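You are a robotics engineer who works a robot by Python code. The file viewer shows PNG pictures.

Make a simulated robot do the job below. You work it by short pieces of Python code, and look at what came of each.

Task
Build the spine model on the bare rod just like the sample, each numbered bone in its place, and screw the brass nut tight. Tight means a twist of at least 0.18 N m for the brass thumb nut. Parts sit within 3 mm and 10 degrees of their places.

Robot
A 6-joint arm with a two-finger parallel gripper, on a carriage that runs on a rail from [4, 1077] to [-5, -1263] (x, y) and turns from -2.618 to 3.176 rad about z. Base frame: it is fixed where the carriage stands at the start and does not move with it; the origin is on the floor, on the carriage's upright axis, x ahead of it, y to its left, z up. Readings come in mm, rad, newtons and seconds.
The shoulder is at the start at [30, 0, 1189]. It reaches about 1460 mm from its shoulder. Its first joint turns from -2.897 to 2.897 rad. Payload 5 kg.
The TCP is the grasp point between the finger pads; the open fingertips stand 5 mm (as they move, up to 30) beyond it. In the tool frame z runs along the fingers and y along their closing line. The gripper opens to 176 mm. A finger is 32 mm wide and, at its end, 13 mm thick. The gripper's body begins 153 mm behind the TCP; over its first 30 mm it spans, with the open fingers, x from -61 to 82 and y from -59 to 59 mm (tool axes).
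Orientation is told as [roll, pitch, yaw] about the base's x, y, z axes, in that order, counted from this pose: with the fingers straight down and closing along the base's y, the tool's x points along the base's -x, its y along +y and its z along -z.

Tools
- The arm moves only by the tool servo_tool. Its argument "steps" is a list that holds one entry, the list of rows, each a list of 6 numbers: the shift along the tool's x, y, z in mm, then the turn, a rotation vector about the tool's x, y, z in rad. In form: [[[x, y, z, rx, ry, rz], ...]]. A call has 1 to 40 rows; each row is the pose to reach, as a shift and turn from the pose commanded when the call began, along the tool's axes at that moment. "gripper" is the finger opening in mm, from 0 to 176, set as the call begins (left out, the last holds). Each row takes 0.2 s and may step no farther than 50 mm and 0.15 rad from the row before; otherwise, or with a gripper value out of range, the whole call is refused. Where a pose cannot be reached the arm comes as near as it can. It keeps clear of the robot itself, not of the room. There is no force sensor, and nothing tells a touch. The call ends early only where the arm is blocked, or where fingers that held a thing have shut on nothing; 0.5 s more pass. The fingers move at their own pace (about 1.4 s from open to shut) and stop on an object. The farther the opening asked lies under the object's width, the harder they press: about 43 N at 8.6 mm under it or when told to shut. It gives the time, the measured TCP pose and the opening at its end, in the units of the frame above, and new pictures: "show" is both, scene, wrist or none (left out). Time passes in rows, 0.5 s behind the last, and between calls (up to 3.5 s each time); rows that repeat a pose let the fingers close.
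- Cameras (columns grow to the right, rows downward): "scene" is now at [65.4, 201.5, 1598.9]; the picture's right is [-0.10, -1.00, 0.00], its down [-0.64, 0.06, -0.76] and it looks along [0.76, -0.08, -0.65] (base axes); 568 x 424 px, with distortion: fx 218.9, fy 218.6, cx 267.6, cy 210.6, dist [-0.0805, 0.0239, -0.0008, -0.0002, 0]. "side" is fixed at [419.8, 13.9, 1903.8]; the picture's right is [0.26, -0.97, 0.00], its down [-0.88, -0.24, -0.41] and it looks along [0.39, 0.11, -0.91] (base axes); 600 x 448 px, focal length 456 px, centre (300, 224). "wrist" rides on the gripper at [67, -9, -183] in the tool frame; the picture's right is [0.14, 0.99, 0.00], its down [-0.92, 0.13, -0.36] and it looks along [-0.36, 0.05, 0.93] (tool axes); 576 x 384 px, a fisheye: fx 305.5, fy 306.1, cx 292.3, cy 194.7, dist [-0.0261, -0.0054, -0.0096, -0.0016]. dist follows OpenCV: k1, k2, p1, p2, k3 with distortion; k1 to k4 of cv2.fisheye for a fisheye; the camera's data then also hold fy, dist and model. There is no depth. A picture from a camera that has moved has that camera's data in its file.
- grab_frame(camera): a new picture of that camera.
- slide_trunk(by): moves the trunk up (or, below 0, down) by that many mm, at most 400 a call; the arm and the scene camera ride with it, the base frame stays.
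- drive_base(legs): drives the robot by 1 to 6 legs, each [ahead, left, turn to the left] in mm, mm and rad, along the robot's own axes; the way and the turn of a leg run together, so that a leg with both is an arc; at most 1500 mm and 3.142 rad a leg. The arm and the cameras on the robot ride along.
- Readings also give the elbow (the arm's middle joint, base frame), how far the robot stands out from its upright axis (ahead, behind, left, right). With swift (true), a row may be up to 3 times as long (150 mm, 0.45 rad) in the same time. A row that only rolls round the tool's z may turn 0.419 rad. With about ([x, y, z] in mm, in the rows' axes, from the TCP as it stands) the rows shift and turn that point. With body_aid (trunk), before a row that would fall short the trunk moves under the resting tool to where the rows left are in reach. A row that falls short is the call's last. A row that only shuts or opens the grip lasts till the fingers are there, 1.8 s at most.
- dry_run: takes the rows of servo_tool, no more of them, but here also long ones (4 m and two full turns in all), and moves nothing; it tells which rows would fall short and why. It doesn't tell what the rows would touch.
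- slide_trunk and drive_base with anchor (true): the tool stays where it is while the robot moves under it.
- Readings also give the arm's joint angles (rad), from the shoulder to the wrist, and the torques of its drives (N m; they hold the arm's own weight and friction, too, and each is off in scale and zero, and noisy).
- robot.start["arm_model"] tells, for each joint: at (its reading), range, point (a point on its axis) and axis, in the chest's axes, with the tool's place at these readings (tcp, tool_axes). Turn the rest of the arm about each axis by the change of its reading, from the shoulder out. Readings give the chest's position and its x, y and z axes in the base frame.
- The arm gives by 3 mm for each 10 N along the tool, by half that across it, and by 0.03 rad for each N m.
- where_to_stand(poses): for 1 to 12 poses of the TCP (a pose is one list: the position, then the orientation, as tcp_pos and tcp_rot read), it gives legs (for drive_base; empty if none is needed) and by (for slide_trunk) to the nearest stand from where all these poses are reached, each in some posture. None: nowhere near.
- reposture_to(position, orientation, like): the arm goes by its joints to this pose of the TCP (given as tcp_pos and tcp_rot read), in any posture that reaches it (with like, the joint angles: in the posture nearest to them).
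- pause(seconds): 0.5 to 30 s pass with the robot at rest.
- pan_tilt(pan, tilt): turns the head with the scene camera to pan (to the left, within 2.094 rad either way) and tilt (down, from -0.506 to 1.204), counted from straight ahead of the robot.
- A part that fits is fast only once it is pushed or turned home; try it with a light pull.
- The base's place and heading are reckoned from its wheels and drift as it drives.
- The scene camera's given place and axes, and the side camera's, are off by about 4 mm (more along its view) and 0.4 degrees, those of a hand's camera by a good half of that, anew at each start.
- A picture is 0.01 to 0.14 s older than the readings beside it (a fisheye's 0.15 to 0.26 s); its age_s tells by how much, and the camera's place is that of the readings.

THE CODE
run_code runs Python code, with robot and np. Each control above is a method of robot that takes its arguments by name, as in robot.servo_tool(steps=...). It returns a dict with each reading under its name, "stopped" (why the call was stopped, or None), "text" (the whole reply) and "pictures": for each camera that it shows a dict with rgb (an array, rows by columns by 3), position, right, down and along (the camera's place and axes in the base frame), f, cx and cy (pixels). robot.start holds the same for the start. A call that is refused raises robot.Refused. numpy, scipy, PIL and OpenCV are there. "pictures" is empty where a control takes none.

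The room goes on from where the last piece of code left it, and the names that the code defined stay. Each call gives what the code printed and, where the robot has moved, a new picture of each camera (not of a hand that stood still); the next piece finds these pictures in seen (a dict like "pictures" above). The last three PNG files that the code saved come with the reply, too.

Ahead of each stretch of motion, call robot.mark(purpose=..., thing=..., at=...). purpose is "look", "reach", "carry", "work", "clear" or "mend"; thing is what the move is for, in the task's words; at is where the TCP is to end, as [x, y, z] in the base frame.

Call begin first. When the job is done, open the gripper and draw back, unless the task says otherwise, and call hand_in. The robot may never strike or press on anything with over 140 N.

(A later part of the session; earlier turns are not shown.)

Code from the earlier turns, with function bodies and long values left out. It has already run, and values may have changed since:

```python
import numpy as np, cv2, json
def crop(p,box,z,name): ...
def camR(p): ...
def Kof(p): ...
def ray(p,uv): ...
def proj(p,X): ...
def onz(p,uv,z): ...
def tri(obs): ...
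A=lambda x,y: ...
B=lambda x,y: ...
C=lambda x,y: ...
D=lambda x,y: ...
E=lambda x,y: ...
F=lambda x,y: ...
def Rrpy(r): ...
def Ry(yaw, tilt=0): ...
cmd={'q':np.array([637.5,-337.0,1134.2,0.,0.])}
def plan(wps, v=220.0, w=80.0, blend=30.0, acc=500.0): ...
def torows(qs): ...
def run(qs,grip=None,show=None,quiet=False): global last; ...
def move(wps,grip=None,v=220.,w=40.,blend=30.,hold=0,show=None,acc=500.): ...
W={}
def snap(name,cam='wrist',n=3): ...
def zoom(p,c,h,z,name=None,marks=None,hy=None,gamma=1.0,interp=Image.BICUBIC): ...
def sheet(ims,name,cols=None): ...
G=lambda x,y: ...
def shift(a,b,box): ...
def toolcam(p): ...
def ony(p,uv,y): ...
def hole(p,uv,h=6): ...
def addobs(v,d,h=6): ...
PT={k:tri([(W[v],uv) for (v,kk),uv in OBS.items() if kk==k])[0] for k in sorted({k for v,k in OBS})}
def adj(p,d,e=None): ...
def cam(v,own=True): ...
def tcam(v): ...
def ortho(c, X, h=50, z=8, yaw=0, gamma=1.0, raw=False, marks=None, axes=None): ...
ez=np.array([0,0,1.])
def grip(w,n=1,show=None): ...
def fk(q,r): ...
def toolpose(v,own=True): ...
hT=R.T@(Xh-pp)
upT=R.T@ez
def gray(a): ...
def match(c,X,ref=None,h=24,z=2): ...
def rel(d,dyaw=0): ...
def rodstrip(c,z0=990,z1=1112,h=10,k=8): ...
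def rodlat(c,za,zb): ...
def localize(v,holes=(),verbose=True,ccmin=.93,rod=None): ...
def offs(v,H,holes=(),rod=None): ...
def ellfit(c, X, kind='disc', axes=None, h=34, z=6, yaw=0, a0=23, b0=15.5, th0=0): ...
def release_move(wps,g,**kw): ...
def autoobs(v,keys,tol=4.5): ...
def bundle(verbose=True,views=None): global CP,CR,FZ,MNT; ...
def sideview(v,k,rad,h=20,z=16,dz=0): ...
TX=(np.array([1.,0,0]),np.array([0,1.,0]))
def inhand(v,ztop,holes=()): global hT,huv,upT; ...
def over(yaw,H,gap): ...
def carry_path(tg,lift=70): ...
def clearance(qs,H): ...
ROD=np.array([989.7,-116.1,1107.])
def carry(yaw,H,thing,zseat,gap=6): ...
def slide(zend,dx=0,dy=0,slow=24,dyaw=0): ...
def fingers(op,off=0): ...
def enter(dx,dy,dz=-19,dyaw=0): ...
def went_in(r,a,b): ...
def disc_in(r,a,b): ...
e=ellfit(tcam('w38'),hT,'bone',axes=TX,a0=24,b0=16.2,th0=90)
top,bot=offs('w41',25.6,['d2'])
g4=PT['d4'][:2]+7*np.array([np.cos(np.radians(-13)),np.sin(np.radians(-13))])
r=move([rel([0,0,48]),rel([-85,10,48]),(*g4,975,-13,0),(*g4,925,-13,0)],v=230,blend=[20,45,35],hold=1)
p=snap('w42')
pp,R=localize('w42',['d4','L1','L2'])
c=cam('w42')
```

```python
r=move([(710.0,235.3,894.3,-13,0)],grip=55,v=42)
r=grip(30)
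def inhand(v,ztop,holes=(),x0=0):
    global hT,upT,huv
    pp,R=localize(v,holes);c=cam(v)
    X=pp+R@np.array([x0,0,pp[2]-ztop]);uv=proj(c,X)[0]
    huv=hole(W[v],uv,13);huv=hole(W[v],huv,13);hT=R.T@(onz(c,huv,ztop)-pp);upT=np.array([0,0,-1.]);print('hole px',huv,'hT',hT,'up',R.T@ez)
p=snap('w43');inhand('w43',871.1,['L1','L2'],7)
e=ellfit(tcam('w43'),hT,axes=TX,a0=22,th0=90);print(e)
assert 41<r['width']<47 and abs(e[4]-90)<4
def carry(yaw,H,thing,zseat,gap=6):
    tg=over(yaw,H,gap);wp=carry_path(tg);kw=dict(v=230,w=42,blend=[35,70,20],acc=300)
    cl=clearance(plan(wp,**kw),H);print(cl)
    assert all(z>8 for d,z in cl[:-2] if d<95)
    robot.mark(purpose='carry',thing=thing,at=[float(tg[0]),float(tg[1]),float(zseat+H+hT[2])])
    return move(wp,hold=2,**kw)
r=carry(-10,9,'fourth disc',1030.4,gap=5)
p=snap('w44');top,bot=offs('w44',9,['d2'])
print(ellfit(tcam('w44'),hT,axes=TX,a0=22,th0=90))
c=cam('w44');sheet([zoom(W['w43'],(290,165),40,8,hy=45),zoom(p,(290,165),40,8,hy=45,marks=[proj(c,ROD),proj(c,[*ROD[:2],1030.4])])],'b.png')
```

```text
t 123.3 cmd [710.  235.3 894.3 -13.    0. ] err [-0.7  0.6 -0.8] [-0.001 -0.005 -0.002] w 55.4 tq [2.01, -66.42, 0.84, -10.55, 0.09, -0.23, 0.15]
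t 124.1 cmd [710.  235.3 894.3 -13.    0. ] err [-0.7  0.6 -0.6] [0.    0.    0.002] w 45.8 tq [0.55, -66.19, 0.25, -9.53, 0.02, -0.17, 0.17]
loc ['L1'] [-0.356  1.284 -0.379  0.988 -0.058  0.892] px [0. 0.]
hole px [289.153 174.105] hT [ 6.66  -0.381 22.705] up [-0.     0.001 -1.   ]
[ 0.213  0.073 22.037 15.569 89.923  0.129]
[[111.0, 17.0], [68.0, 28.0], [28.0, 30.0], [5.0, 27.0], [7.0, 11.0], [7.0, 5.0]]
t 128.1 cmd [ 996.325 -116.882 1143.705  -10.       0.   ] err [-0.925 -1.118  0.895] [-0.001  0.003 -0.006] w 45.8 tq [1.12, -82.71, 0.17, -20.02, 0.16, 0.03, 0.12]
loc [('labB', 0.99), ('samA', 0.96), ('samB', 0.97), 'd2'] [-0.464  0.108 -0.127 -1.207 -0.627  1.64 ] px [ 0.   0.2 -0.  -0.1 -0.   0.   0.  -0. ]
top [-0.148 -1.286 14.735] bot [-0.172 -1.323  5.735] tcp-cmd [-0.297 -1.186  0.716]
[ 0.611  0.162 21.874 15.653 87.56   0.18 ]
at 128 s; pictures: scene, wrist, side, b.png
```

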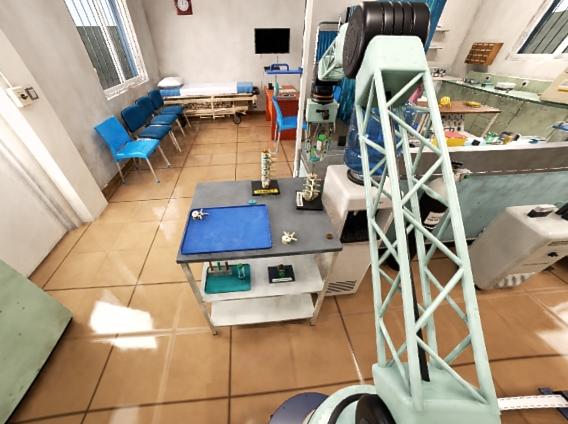

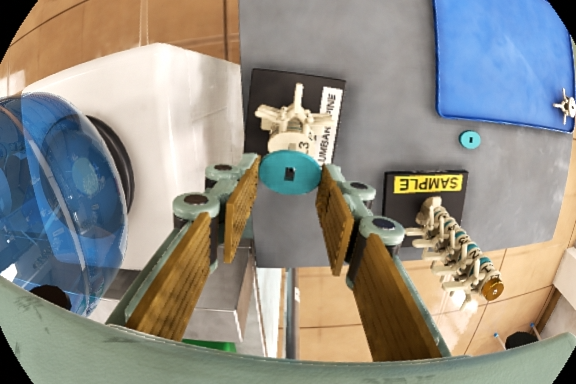

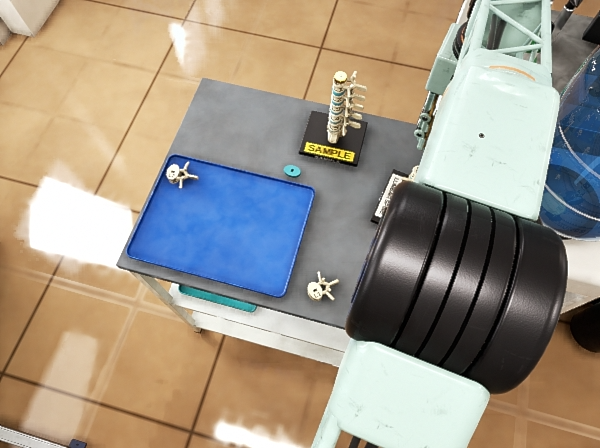

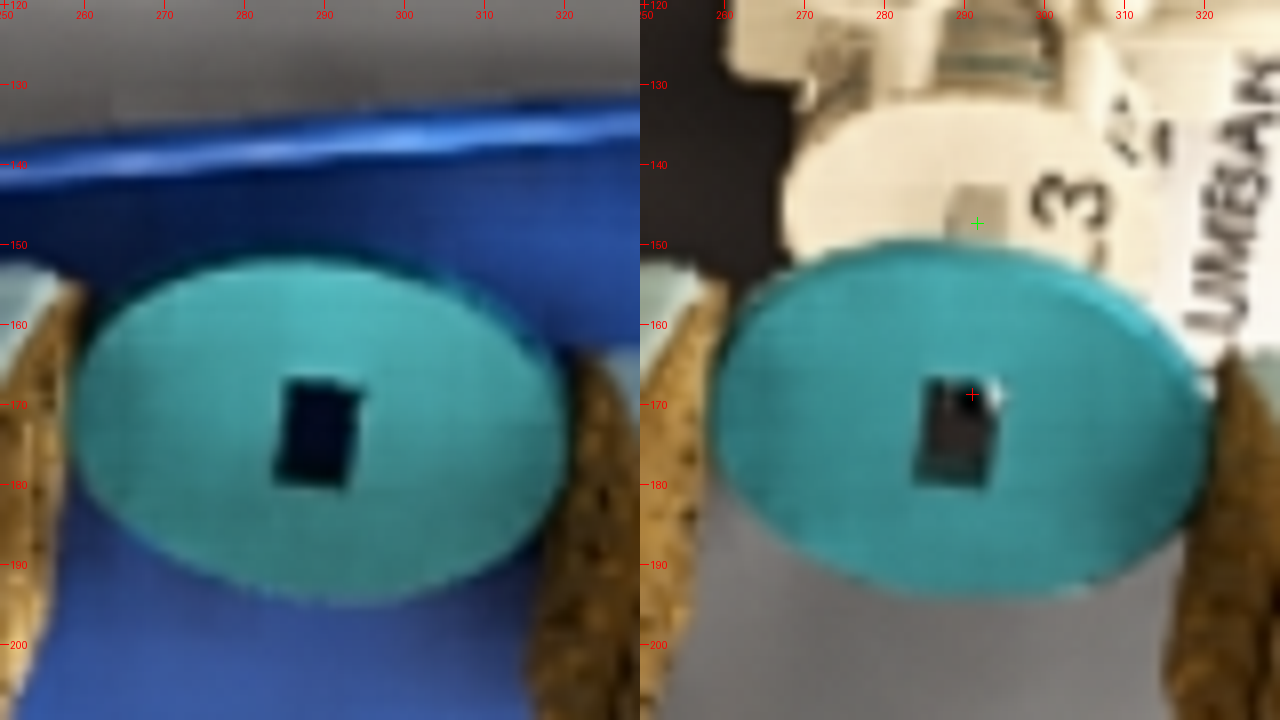

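```python
r=enter(0.1,1.05,-17)
p=snap('w45');top,bot=offs('w45',9,['d2'])
c=cam('w45');im=zoom(p,(290,165),40,7,hy=45,marks=[proj(c,ROD)]);im.save('b.png')
sh=shift(W['w44'],p,(266,184,312,204));print(sh)
assert abs(r['tcp_pos'][2]-cmd['q'][2])<2.2 and np.abs(sh[0]).max()<.5 and r['joint torques'][1]<-74
r=slide(1030.4+9+hT[2]+1.5,-.5*bot[0],-.5*bot[1])
p=snap('w46');top,bot=offs('w46',9,['d2'])
sheet([im,zoom(p,(290,180),55,5,hy=63)],'b.png')
```

```text
t 129.4 cmd [ 996.606 -115.865 1126.705  -10.       0.   ] err [ 1.494  0.265 -1.305] [-0.001  0.003 -0.006] w 45.8 tq [1.12, -84.33, 0.09, -19.54, 0.09, -0.02, 0.03]
loc [('labB', 0.99), ('samA', 0.96), ('samB', 0.96), 'd2'] [ 0.209  0.097 -0.264  0.851 -5.404 -1.281] px [-0.3 -0.   0.   0.1  0.   0.1  0.2  0. ]
top [ 1.239  0.318 -3.562] bot [  1.232   0.311 -12.562] tcp-cmd [ 1.014 -0.933 -0.568]
(array([ 1.031, -0.309], dtype=float32), 0.6780636906364979)
Traceback (most recent call last):
  File "code51", line 6, in <module>
    assert abs(r['tcp_pos'][2]-cmd['q'][2])<2.2 and np.abs(sh[0]).max()<.5 and r['joint torques'][1]<-74
           ^^^^^^^^^^^^^^^^^^^^^^^^^^^^^^^^^^^^^^^^^^^^^^^^^^^^^^^^^^^^^^^^^^^^^^^^^^^^^^^^^^^^^^^^^^^^^
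AssertionError
at 129 s; pictures: scene, wrist, side, b.png
```

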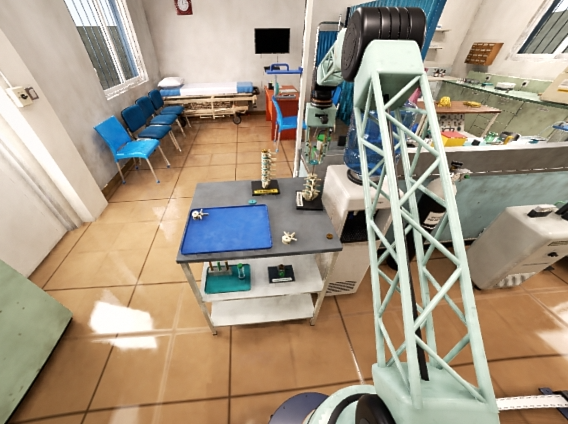

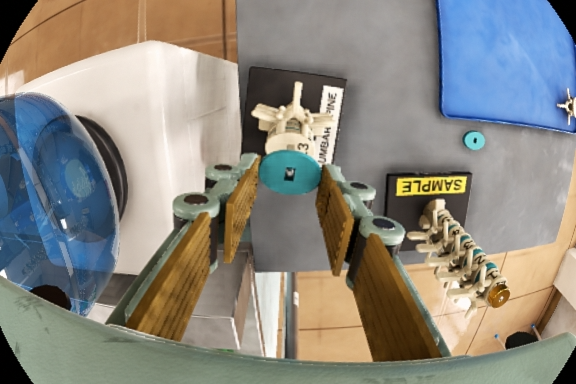

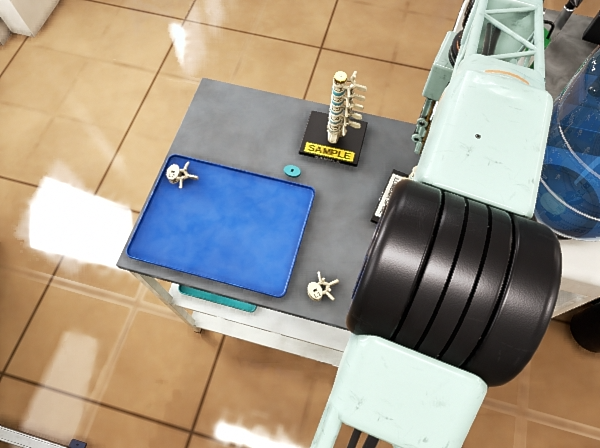

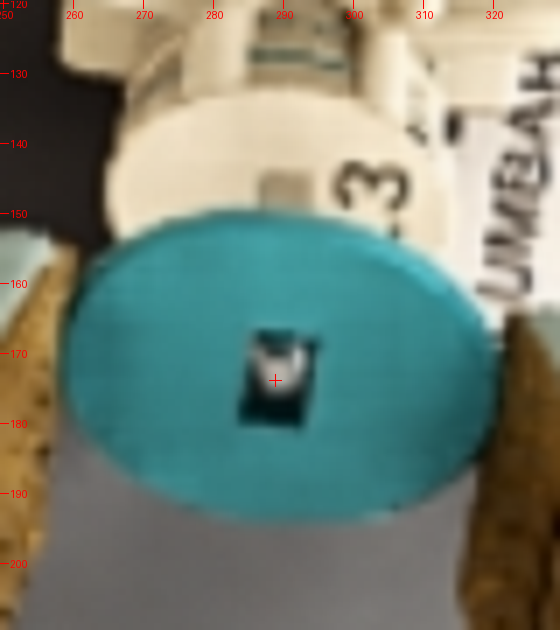

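```python
r=slide(1030.4+9+hT[2]+1.5,-.8,-.15)
p=snap('w46');top,bot=offs('w46',9,['d2'])
zoom(p,(290,180),55,5,'c.png',hy=63)
assert abs(r['tcp_pos'][2]-cmd['q'][2])<2.5
robot.mark(purpose='clear',thing='fourth disc',at=list(map(float,rel([-70,0,40])[:3])))
r=grip(66)
robot.mark(purpose='reach',thing='bone L2',at=[916.7,483.9,899.])
r=move([rel([0,0,35]),rel([-80,5,45]),(*PT['L2'][:2],990,94,0),(*PT['L2'][:2],936,94,0)],v=235,w=42,blend=[20,35,40],hold=1)
p=snap('w47');snap('c47','scene');snap('s47','side')
pp,R=localize('w47',['L2']);c=cam('w47');print(pp-cmd['q'][:3])
print(ellfit(c,PT['L2'],'bone',a0=23,b0=16,th0=4))
ortho(c,PT['L2'],70,6,yaw=4,marks=fingers(66)).save('b.png');sheet([zoom(W['c47'],(310,185),30,10),zoom(W['s47'],(412,190),50,6)],'a.png')
```

```text
t 131.5 cmd [ 995.792 -115.874 1063.605  -10.       0.   ] err [ 0.408  0.674 -0.205] [-0.002  0.001 -0.006] w 45.8 tq [-0.69, -84.36, 0.16, -18.81, 0.51, 0.53, 0.21]
loc [('labB', 0.99), ('samA', 0.98), ('samB', 0.98), 'd2'] [ 0.975 -0.47  -0.417 -1.296 -3.588 -0.46 ] px [-0.2  0.1 -0.1 -0.  -0.   0.1  0.2 -0.1]
top [ -0.622   0.151 -65.82 ] bot [ -0.612   0.109 -74.82 ] tcp-cmd [-0.064 -0.676  0.285]
c.png origin 235 117 z 5
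t 132.3 cmd [ 995.792 -115.874 1063.605  -10.       0.   ] err [-0.892  0.174  0.495] [-0.004  0.002 -0.003] w 66.0 tq [0.71, -83.37, 0.25, -18.98, 0.08, -0.07, 0.12]
t 137.7 cmd [916.718 483.853 936.     94.      0.   ] err [ 1.682 -0.853  0.4  ] [-0.003 -0.     0.001] w 66.3 tq [1.6, -88.69, 0.61, -17.91, 0.1, 0.08, 0.16]
loc ['L2'] [-1.233 -0.508  0.196 -0.139  1.337  0.015] px [0.1 0. ]
[ 1.113 -0.473  0.236]
[ 0.095  0.061 22.681 15.897  6.025  0.146]
at 138 s; pictures: scene, wrist, side, c.png, b.png, a.png
```

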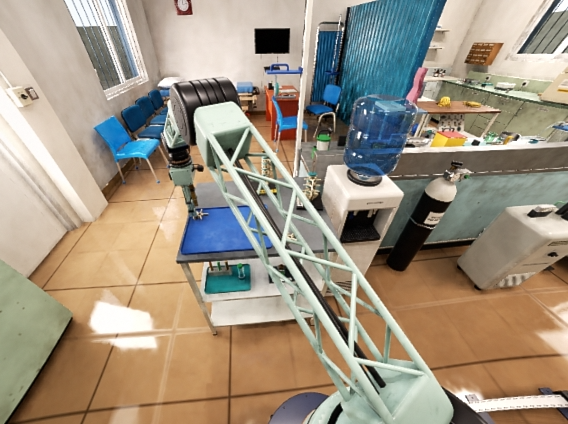

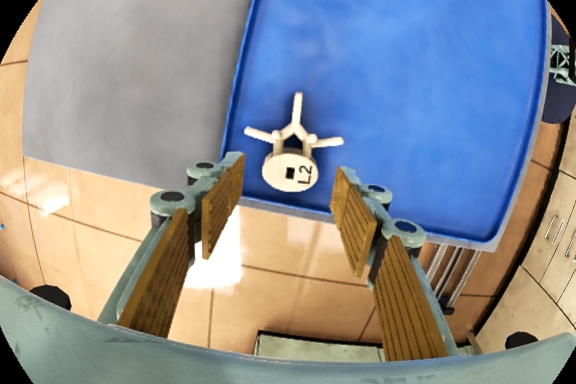

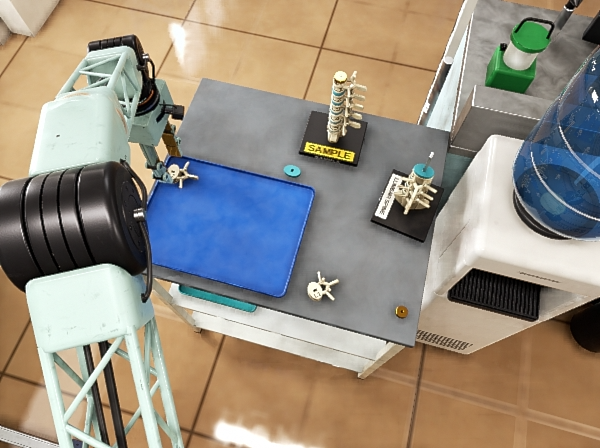

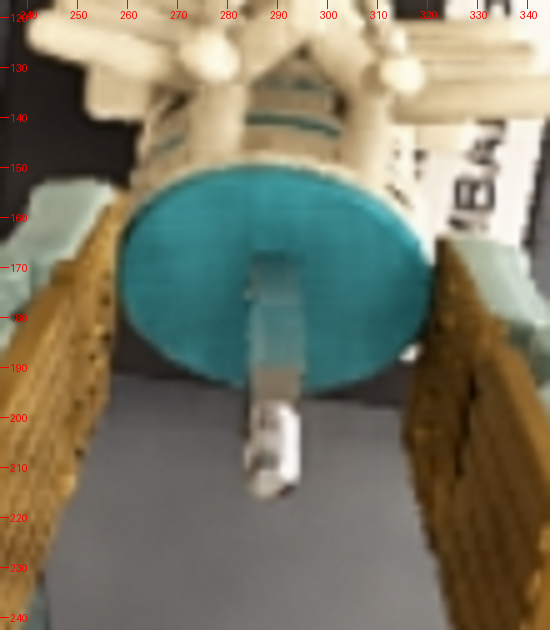

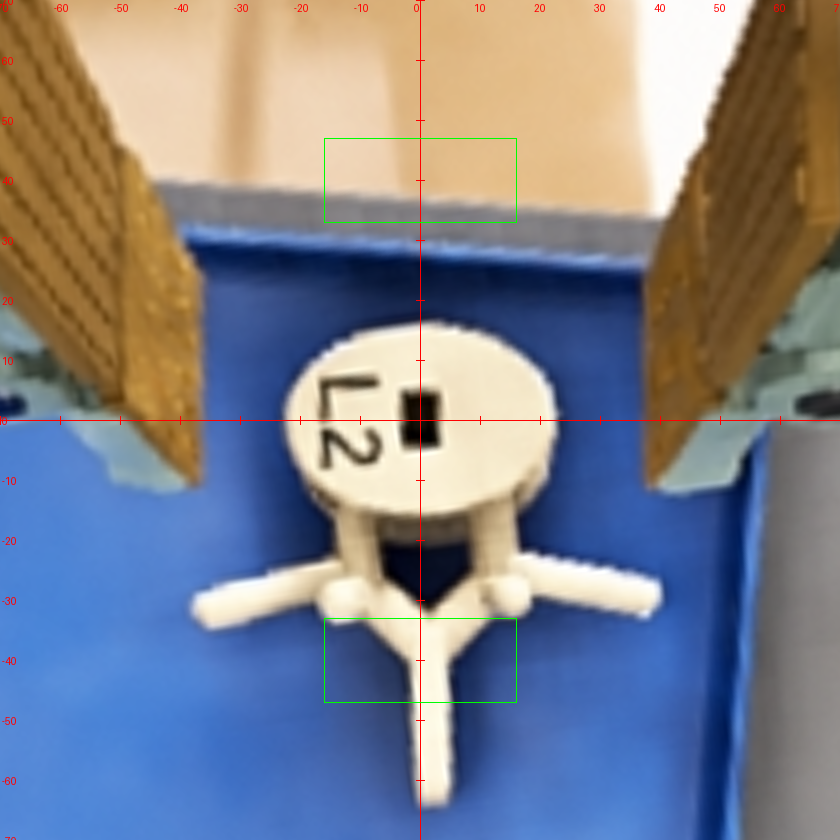

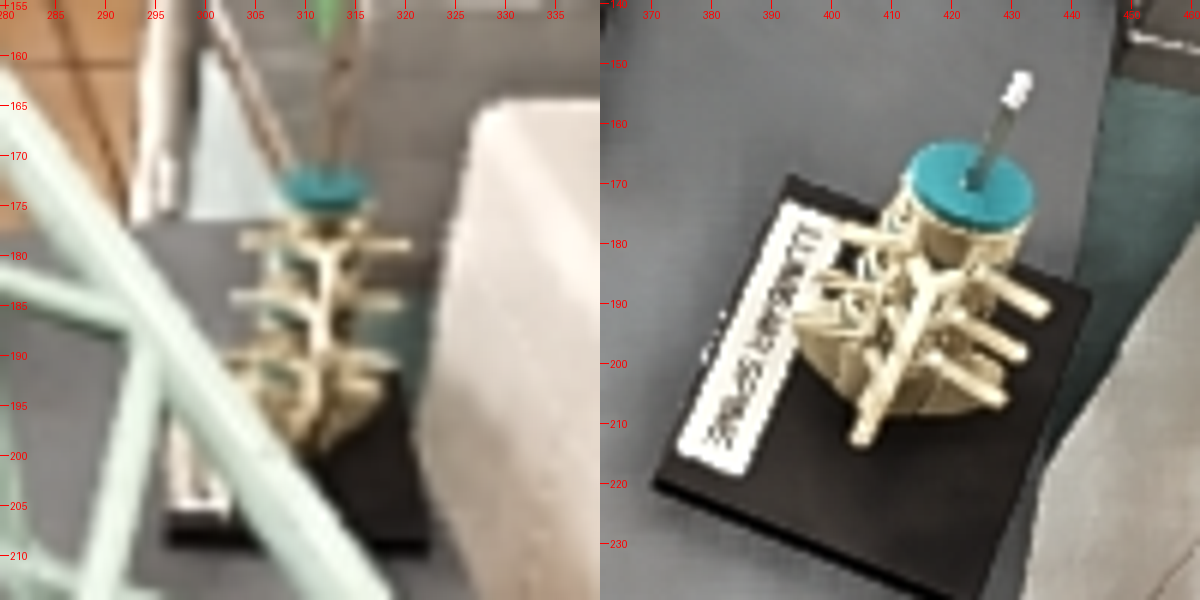

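```python
r=move([(916.2,484.1,899.5,96,0)],grip=60,v=50)
r=grip(30)
p=snap('w48');inhand('w48',886.4,[])
e=ellfit(tcam('w48'),hT,'bone',axes=TX,a0=22.7,b0=15.9,th0=90);print(e)
assert 42<r['width']<49 and abs(e[4]-90)<4
r=carry(-10,24.5,'bone L2',1039.4)
p=snap('w49');top,bot=offs('w49',24.5,['d2'])
print(hole(p,huv,13),shift(W['w48'],p,(268,172,312,200)))
c=cam('w49');zoom(p,(292,150),60,7,'b.png',hy=70,marks=[proj(c,[ROD,[*ROD[:2],1039.4]])])
```

```text
t 139.1 cmd [916.2 484.1 899.5  96.    0. ] err [ 0.4 -2.7 -1.1] [-0.001  0.004 -0.001] w 60.1 tq [0.69, -89.17, 0.5, -17.51, 0.05, 0.02, 0.1]
t 139.9 cmd [916.2 484.1 899.5  96.    0. ] err [ 0.4 -2.8 -1.1] [-0.003  0.004 -0.001] w 44.8 tq [0.76, -89.12, 0.86, -18.3, -0.02, 0.03, 0.08]
loc [] [ 0.576 -0.505 -0.963 -0.    -0.     0.   ] px []
hole px [287.759 188.402] hT [-0.563 -0.258 12.961] up [ 0.001  0.005 -1.   ]
[ 0.152 -0.051 21.521 15.998 89.544  0.156]
[[100.0, 26.0], [71.0, 29.0], [44.0, 30.0], [20.0, 31.0], [3.0, 28.0], [1.0, 12.0], [1.0, 6.0]]
t 145.6 cmd [ 989.19  -115.748 1150.461  -10.       0.   ] err [-0.49  -1.652  0.739] [-0.001  0.003  0.002] w 44.8 tq [0.97, -82.48, 0.32, -20.74, 0.03, -0.08, 0.2]
loc [('labB', 0.99), ('samA', 0.98), ('samB', 0.97), 'd2'] [ 0.088 -0.316  0.299 -1.485 -2.719 -1.76 ] px [-0.1  0.1 -0.1 -0.1 -0.   0.   0.1  0.1]
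top [-0.185 -1.677 30.854] bot [-0.162 -1.707  6.354] tcp-cmd [-0.481 -1.6    0.353]
[287.938 188.567] (array([0.042, 0.027], dtype=float32), 0.9724582963397942)
b.png origin 232 80 z 7
at 146 s; pictures: scene, wrist, side, b.png
```

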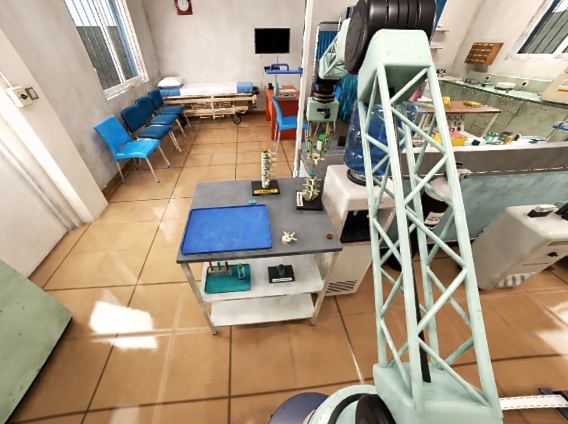

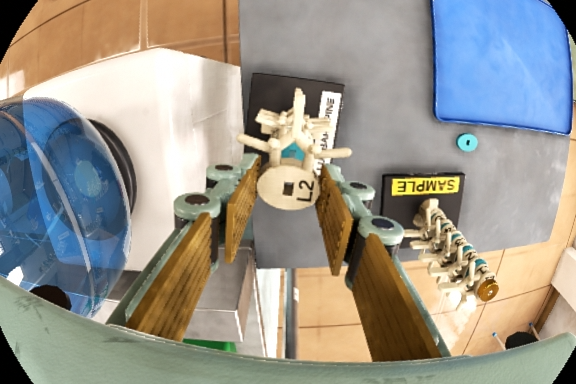

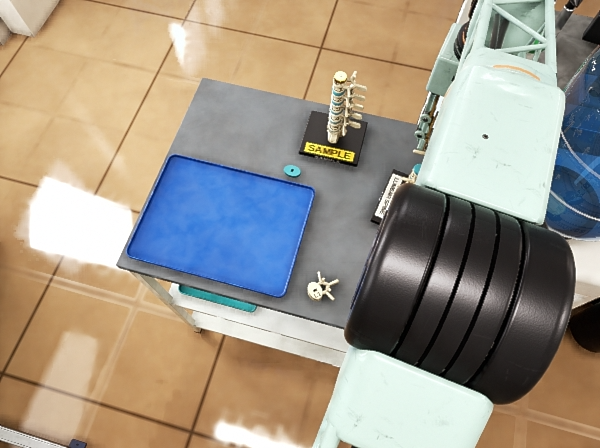

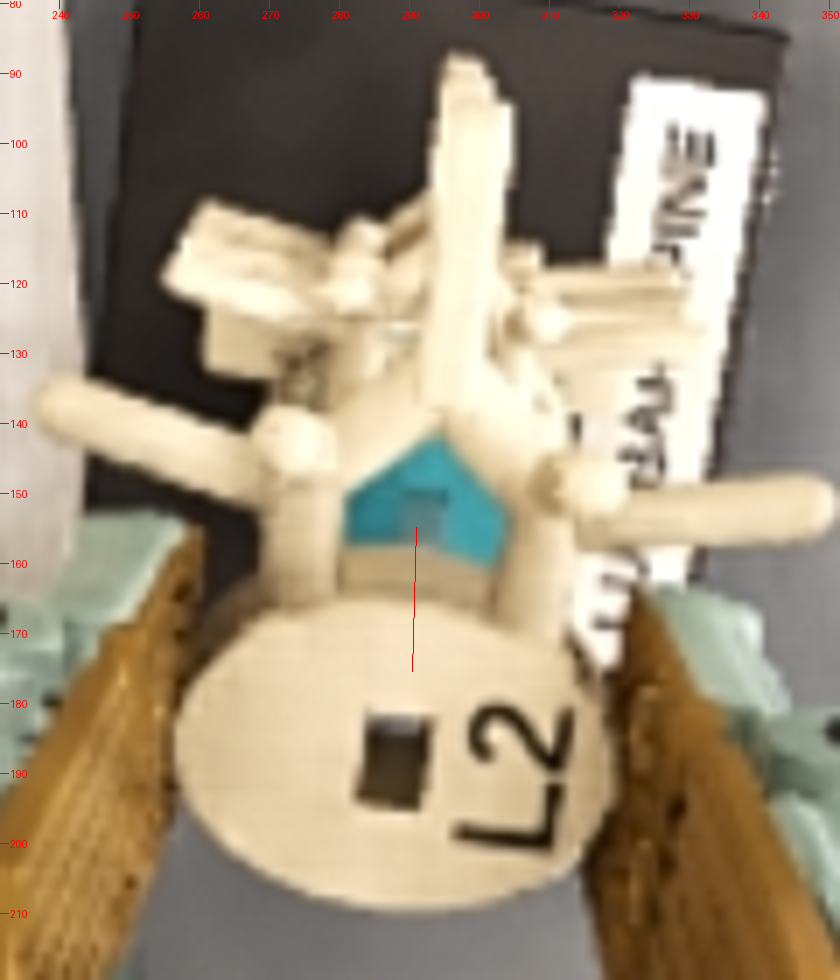

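```python
r=enter(0.1,1.6,-19,0)
p=snap('w50');top,bot=offs('w50',24.5,['d2'])
c=cam('w50');zoom(p,(292,165),45,6,'c.png',hy=50,marks=[proj(c,[ROD,[*ROD[:2],1039.4]])])
assert went_in(r,'w49','w50')
r=slide(1039.4+24.5+hT[2]+.7,-.5*bot[0],-.5*bot[1])
p=snap('w51');top,bot=offs('w51',24.5,['d2'])
zoom(p,(292,170),70,5,'b.png',hy=90)
snap('c51','scene');zoom(W['c51'],(310,180),30,12,'a.png')
```

```text
t 146.9 cmd [ 989.567 -114.189 1131.461  -10.       0.   ] err [ 1.133 -0.211 -1.561] [-0.001  0.003  0.002] w 44.8 tq [0.76, -83.54, 0.38, -20.23, -0.09, -0.03, 0.18]
loc [('labB', 0.99), ('samA', 0.96), ('samB', 0.97), 'd2'] [ 0.584 -0.124 -1.143 -0.42  -0.853  0.387] px [-0.1  0.  -0.1  0.  -0.   0.1  0.1 -0.1]
top [ 0.784  1.221 11.216] bot [  0.807   1.217 -13.284] tcp-cmd [ 0.596 -0.489 -0.284]
c.png origin 247 115 z 6
in-hand shift (array([-0.014, -0.109], dtype=float32), 0.9905692667588825)
t 148.8 cmd [ 989.063 -114.719 1077.561  -10.       0.   ] err [0.037 0.219 0.139] [-0.003  0.002  0.002] w 44.8 tq [-2.81, -82.95, 0.53, -19.27, 1.08, 0.08, 0.17]
loc [('labB', 1.0), ('samA', 0.97), ('samB', 0.98), 'd2'] [ 0.067 -0.233 -0.059 -2.252 -1.975 -1.421] px [-0.1  0.1 -0.1 -0.1 -0.   0.   0.1  0. ]
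top [  0.069   0.693 -42.311] bot [  0.092   0.638 -66.811] tcp-cmd [ 0.309 -0.327  0.088]
b.png origin 222 80 z 5
a.png origin 280 150 z 12
at 149 s; pictures: scene, wrist, side, c.png, b.png, a.png
```

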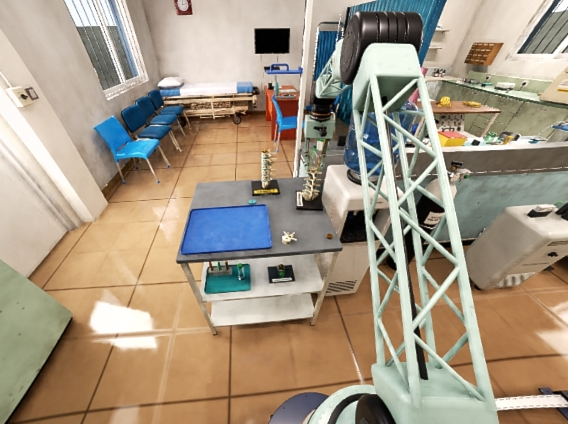

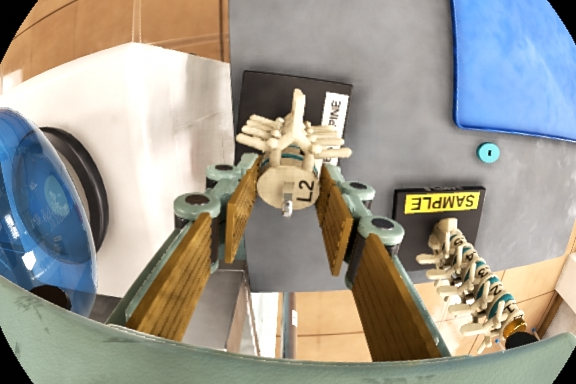

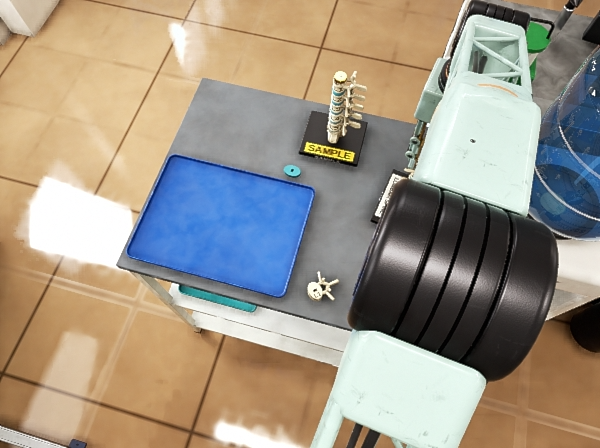

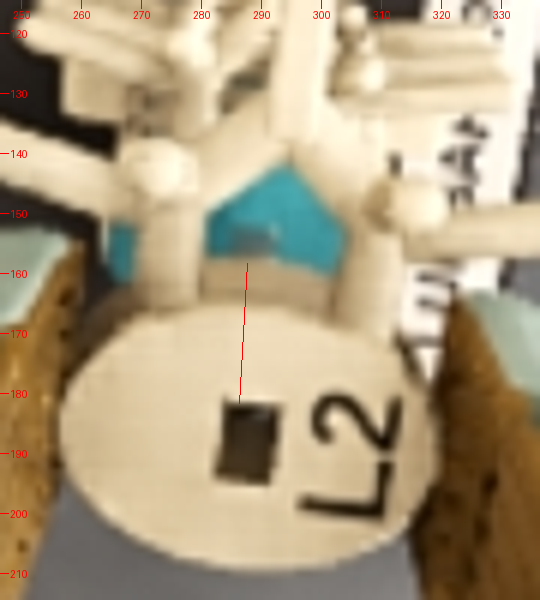

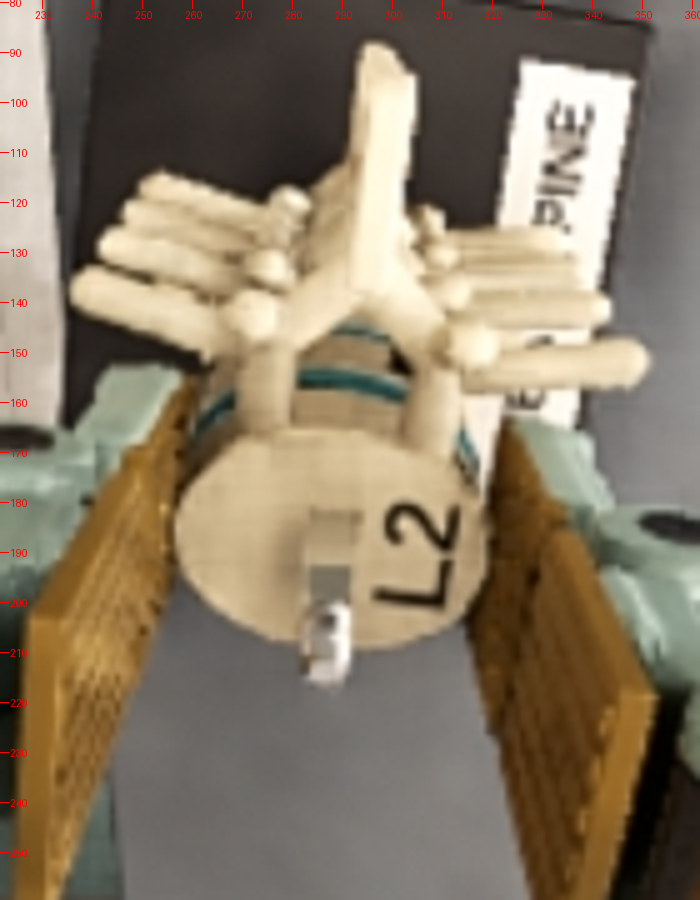

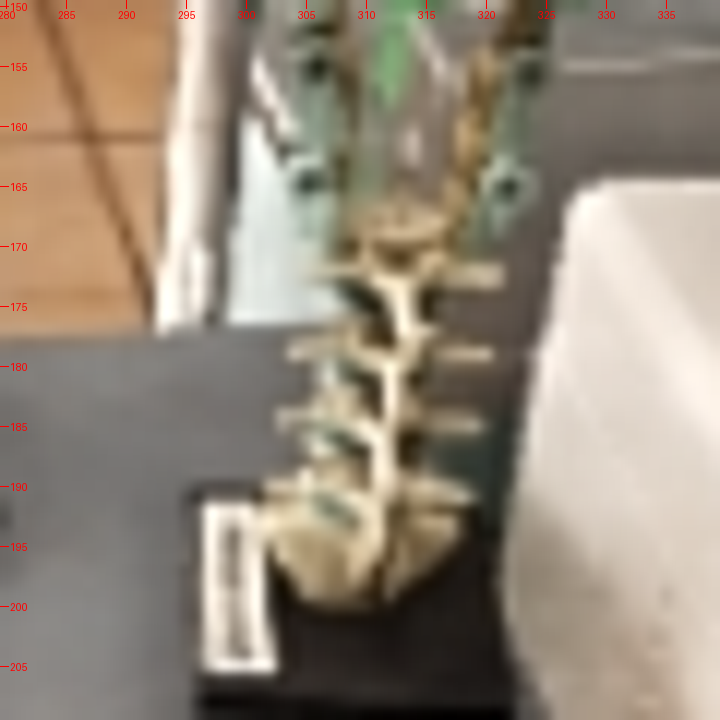

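```python
robot.mark(purpose='clear',thing='bone L2',at=list(map(float,rel([0,0,85])[:3])))
r=grip(64)
robot.mark(purpose='reach',thing='fifth disc',at=[1011.3,192.5,890.])
wp=[rel([0,0,88]),rel([-15,85,88]),(*PT['d2'][:2],1010,-3,0),(*PT['d2'][:2],921,-3,0)];kw=dict(v=220,blend=[22,35,45])
print(np.round(plan(wp,**kw)[:,:3]-np.r_[ROD[:2],ROD[2]+30]))
r=move(wp,hold=1,**kw)
p=snap('w52');snap('c52','scene');snap('s52','side')
pp,R=localize('w52',['d2']);c=cam('w52');print(pp-cmd['q'][:3])
print(ellfit(c,PT['d2'],th0=87),ellfit(cam('w27'),PT['d2'],th0=87))
ortho(c,PT['d2'],55,7,yaw=-3,marks=fingers(58,0)).save('b.png');crop(p,(0,0,576,384),2.5,'a.png')
```

```text
t 149.6 cmd [ 989.063 -114.719 1077.561  -10.       0.   ] err [0.337 0.919 0.539] [-0.003  0.002  0.002] w 64.5 tq [1.48, -82.23, 1.08, -19.55, 0.11, 0.07, 0.13]
[[  -1.    1.  -49.]
 [  -1.    1.  -20.]
 [  -1.    7.   23.]
 [  -1.   49.   29.]
 [   0.   92.   21.]
 [   4.  129.   -1.]
 [   7.  165.  -26.]
 [  11.  201.  -51.]
 [  14.  236.  -76.]
 [  18.  272. -101.]
 [  21.  301. -134.]
 [  22.  309. -176.]
 [  22.  309. -206.]
 [  22.  309. -216.]]
t 153.0 cmd [1011.333  192.541  921.      -3.       0.   ] err [-1.633  1.459 -0.6  ] [-0.003 -0.001 -0.003] w 64.5 tq [0.59, -88.39, 0.87, -18.31, 0.17, 0.13, 0.06]
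loc [('labA', 0.99), ('labB', 0.98), 'd2'] [ 1.92   0.666  0.175 -0.759  0.378  1.599] px [ 0.1 -0.1 -0.1  0.1  0.1  0.1]
[-1.258  1.163  0.043]
[ 0.03   0.309 22.518 15.389 86.151  0.107] [-0.173  0.33  22.435 15.461 87.185  0.101]
at 153 s; pictures: scene, wrist, side, b.png, a.png
```

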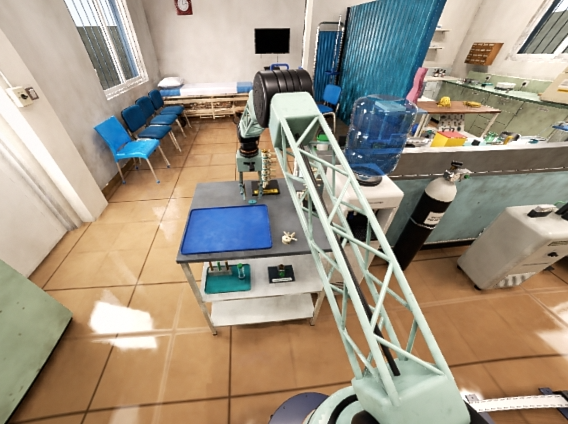

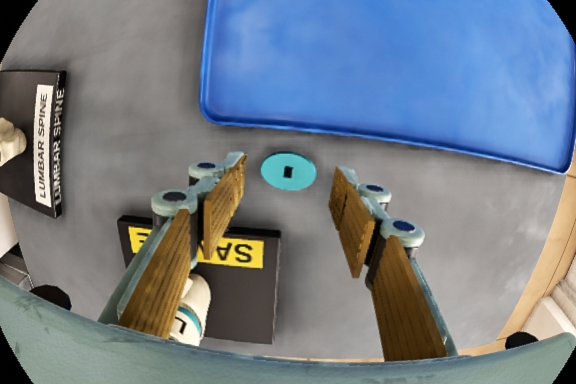

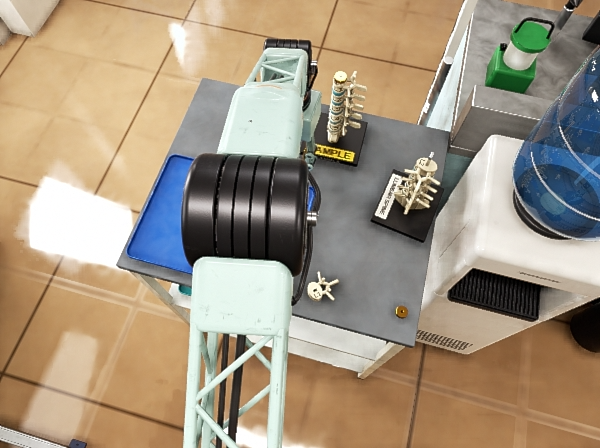

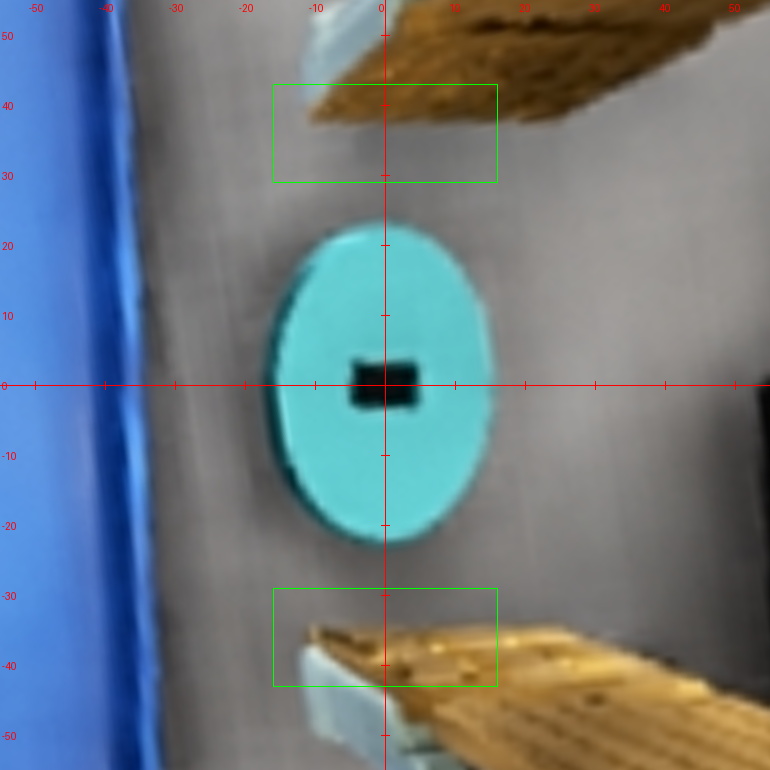

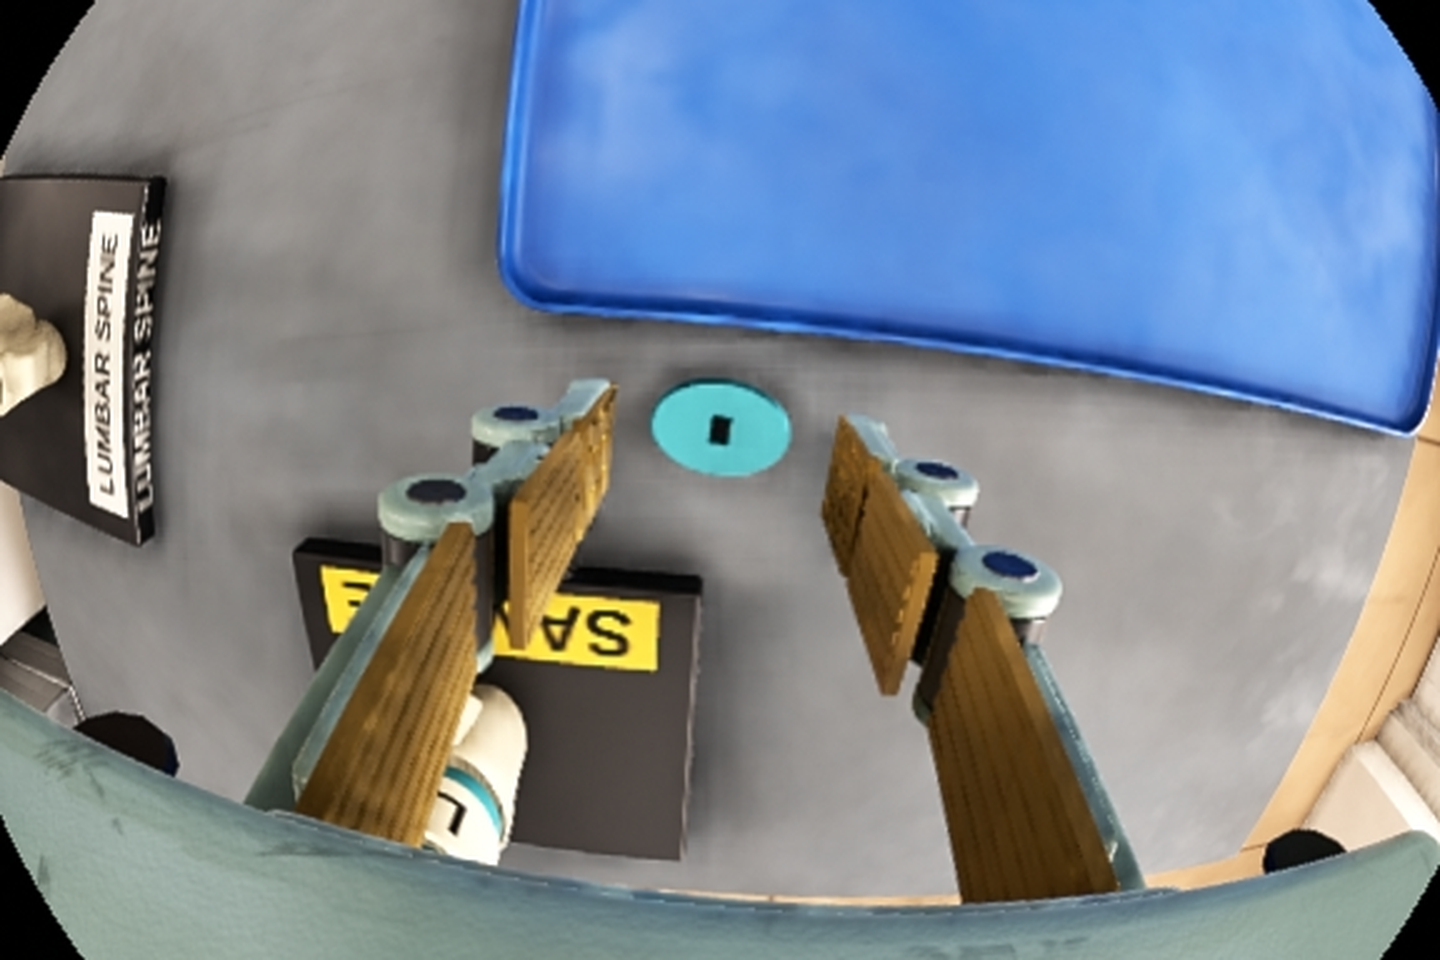

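```python
r=move([(1011.9,192.2,890,-3.3,0)],grip=58,v=42)
r=grip(30)
p=snap('w53');inhand('w53',866.8,[])
e=ellfit(tcam('w53'),hT,axes=TX,a0=22,th0=90);print(e)
assert 41<r['width']<47 and abs(e[4]-90)<4
r=carry(-10,9,'fifth disc',1063.9,gap=5)
p=snap('w54');top,bot=offs('w54',9,[])
c=cam('w54');sheet([zoom(W['w53'],(290,170),40,8,hy=45),zoom(p,(290,170),40,8,hy=45,marks=[proj(c,ROD),proj(c,[*ROD[:2],1063.9])])],'b.png')
```

```text
t 154.5 cmd [1011.9  192.2  890.    -3.3    0. ] err [0.2 0.7 0. ] [-0.003 -0.001  0.003] w 58.3 tq [0.85, -88.76, 1.01, -17.73, 0.01, -0.01, 0.15]
t 155.2 cmd [1011.9  192.2  890.    -3.3    0. ] err [ 0.   0.7 -0.1] [-0.003 -0.001  0.003] w 45.9 tq [1.26, -88.67, 0.31, -17.74, -0.04, -0.01, 0.14]
loc [('labA', 0.99), ('labB', 0.97)] [ 0.062  0.265 -0.506  1.377 -0.822  1.795] px [-0.  -0.   0.1  0.1]
hole px [288.192 181.297] hT [ 1.097 -0.315 23.242] up [-0.002 -0.002 -1.   ]
[-0.095  0.028 21.868 15.534 91.568  0.101]
[[108.0, 15.0], [67.0, 28.0], [29.0, 30.0], [3.0, 26.0], [1.0, 10.0], [1.0, 5.0]]
t 158.8 cmd [ 990.835 -115.981 1144.242  -10.       0.   ] err [ 2.265 -0.919 -0.342] [-0.002 -0.003  0.003] w 45.9 tq [1.4, -81.94, 0.85, -20.02, 0.12, 0.03, 0.12]
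loc [('labB', 0.99), ('samA', 0.97), ('samB', 0.97)] [ 0.466  0.63   0.208 -2.605 -1.564 -1.351] px [ 0.1  0.1 -0.  -0.1 -0.1 -0. ]
top [ 2.25  -0.705 12.889] bot [ 2.262 -0.733  3.889] tcp-cmd [ 2.077 -1.005 -1.111]
at 159 s; pictures: scene, wrist, side, b.png
```

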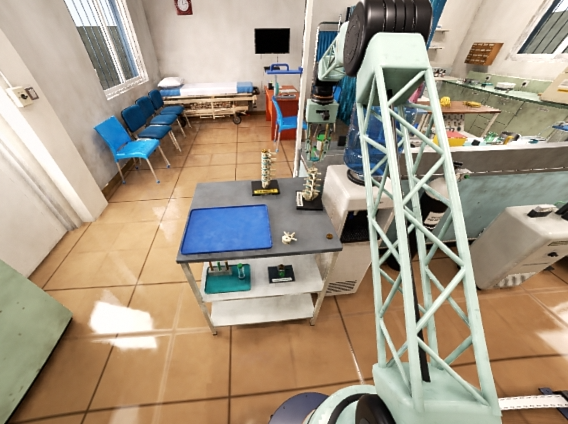

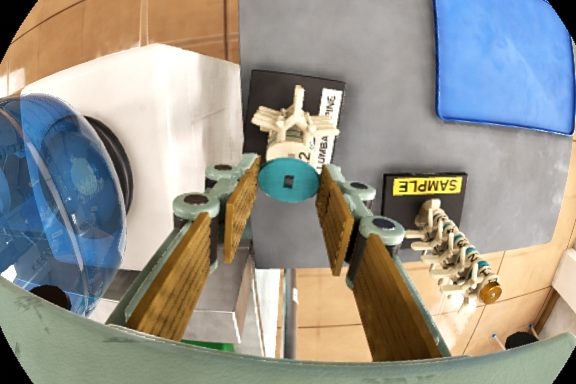

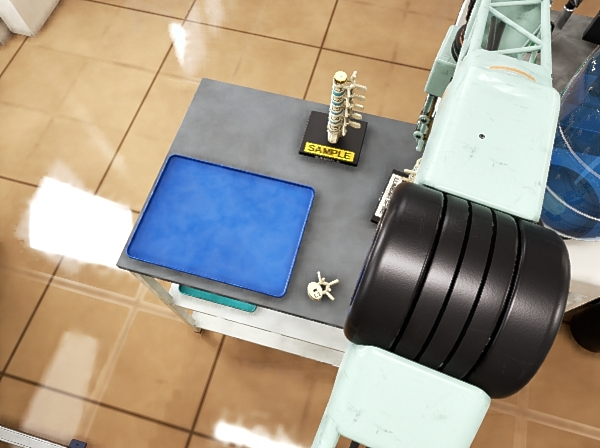

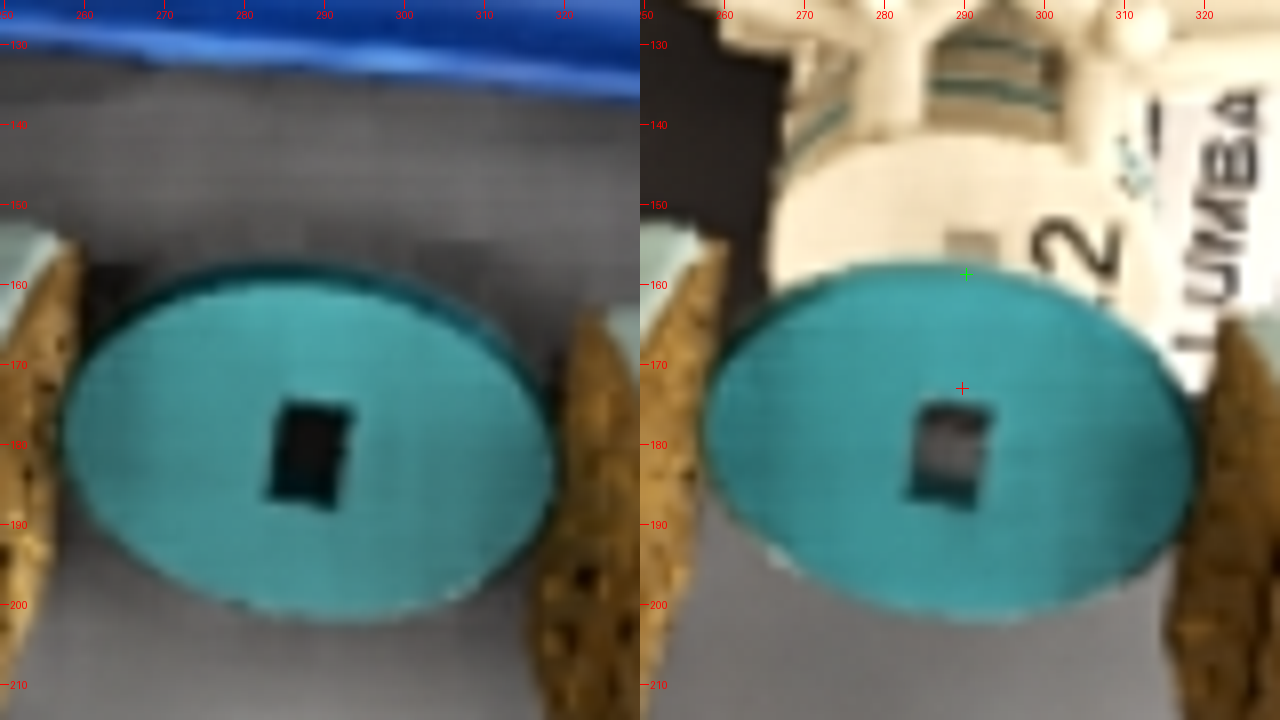

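```python
r=enter(-1.1,.65,-16,1.2)
p=snap('w55');top,bot=offs('w55',9,[])
c=cam('w55');im=zoom(p,(290,170),40,7,hy=45,marks=[proj(c,ROD)]);im.save('b.png')
sh=shift(W['w54'],p,(262,155,285,172));print(sh)
assert abs(r['tcp_pos'][2]-cmd['q'][2])<2.2 and abs(sh[0][1])<.8 and r['joint torques'][1]<-76
r=slide(1063.9+9+hT[2]+1.5,-.5*bot[0],-.5*bot[1])
p=snap('w56');top,bot=offs('w56',9,[])
sheet([im,zoom(p,(290,180),55,5,hy=63)],'b.png')
print([ellfit(cam(v),PT['L1'],'bone',a0=21.5,b0=15.5,th0=40) for v in ['w22','w42','w1']])
ortho(cam('w22'),PT['L1']-[0,0,8],70,5,yaw=40).save('a.png')
```

```text
t 160.0 cmd [ 989.865 -115.149 1128.242   -8.8      0.   ] err [ 2.135 -1.351 -0.442] [-0.002 -0.002 -0.001] w 45.9 tq [0.76, -81.93, 0.0, -19.41, -0.03, 0.04, 0.13]
loc [('labB', 0.99), ('samA', 0.96), ('samB', 0.97)] [ 0.888  0.819 -0.57  -1.967 -0.492 -1.575] px [ 0.1  0.1 -0.  -0.2 -0.1  0. ]
top [ 0.739 -0.726 -2.449] bot [  0.743  -0.751 -11.449] tcp-cmd [ 1.571 -1.589 -0.45 ]
(array([-1.472,  0.668], dtype=float32), 0.970206261280281)
t 161.7 cmd [ 989.564 -114.715 1097.642   -8.8      0.   ] err [-0.664 -0.685 -1.242] [-0.003 -0.004 -0.001] w 45.9 tq [1.08, -82.12, 0.41, -18.19, 0.17, 0.46, 0.25]
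loc [('labB', 1.0), ('samA', 0.98), ('samB', 0.98)] [-0.438  0.553 -0.531 -2.206 -3.2   -0.576] px [ 0.1  0.2 -0.1 -0.1 -0.  -0. ]
top [ -0.88    0.119 -33.914] bot [ -0.837   0.089 -42.913] tcp-cmd [ 0.325 -0.878 -1.31 ]
[array([ 0.037,  0.234, 20.684, 14.937, 39.987,  0.134]), array([-0.168,  1.272, 21.065, 15.948, 46.365,  0.141]), array([ 0.329,  0.002, 21.142, 15.51 , 40.449,  0.235])]
at 162 s; pictures: scene, wrist, side, b.png, a.png
```

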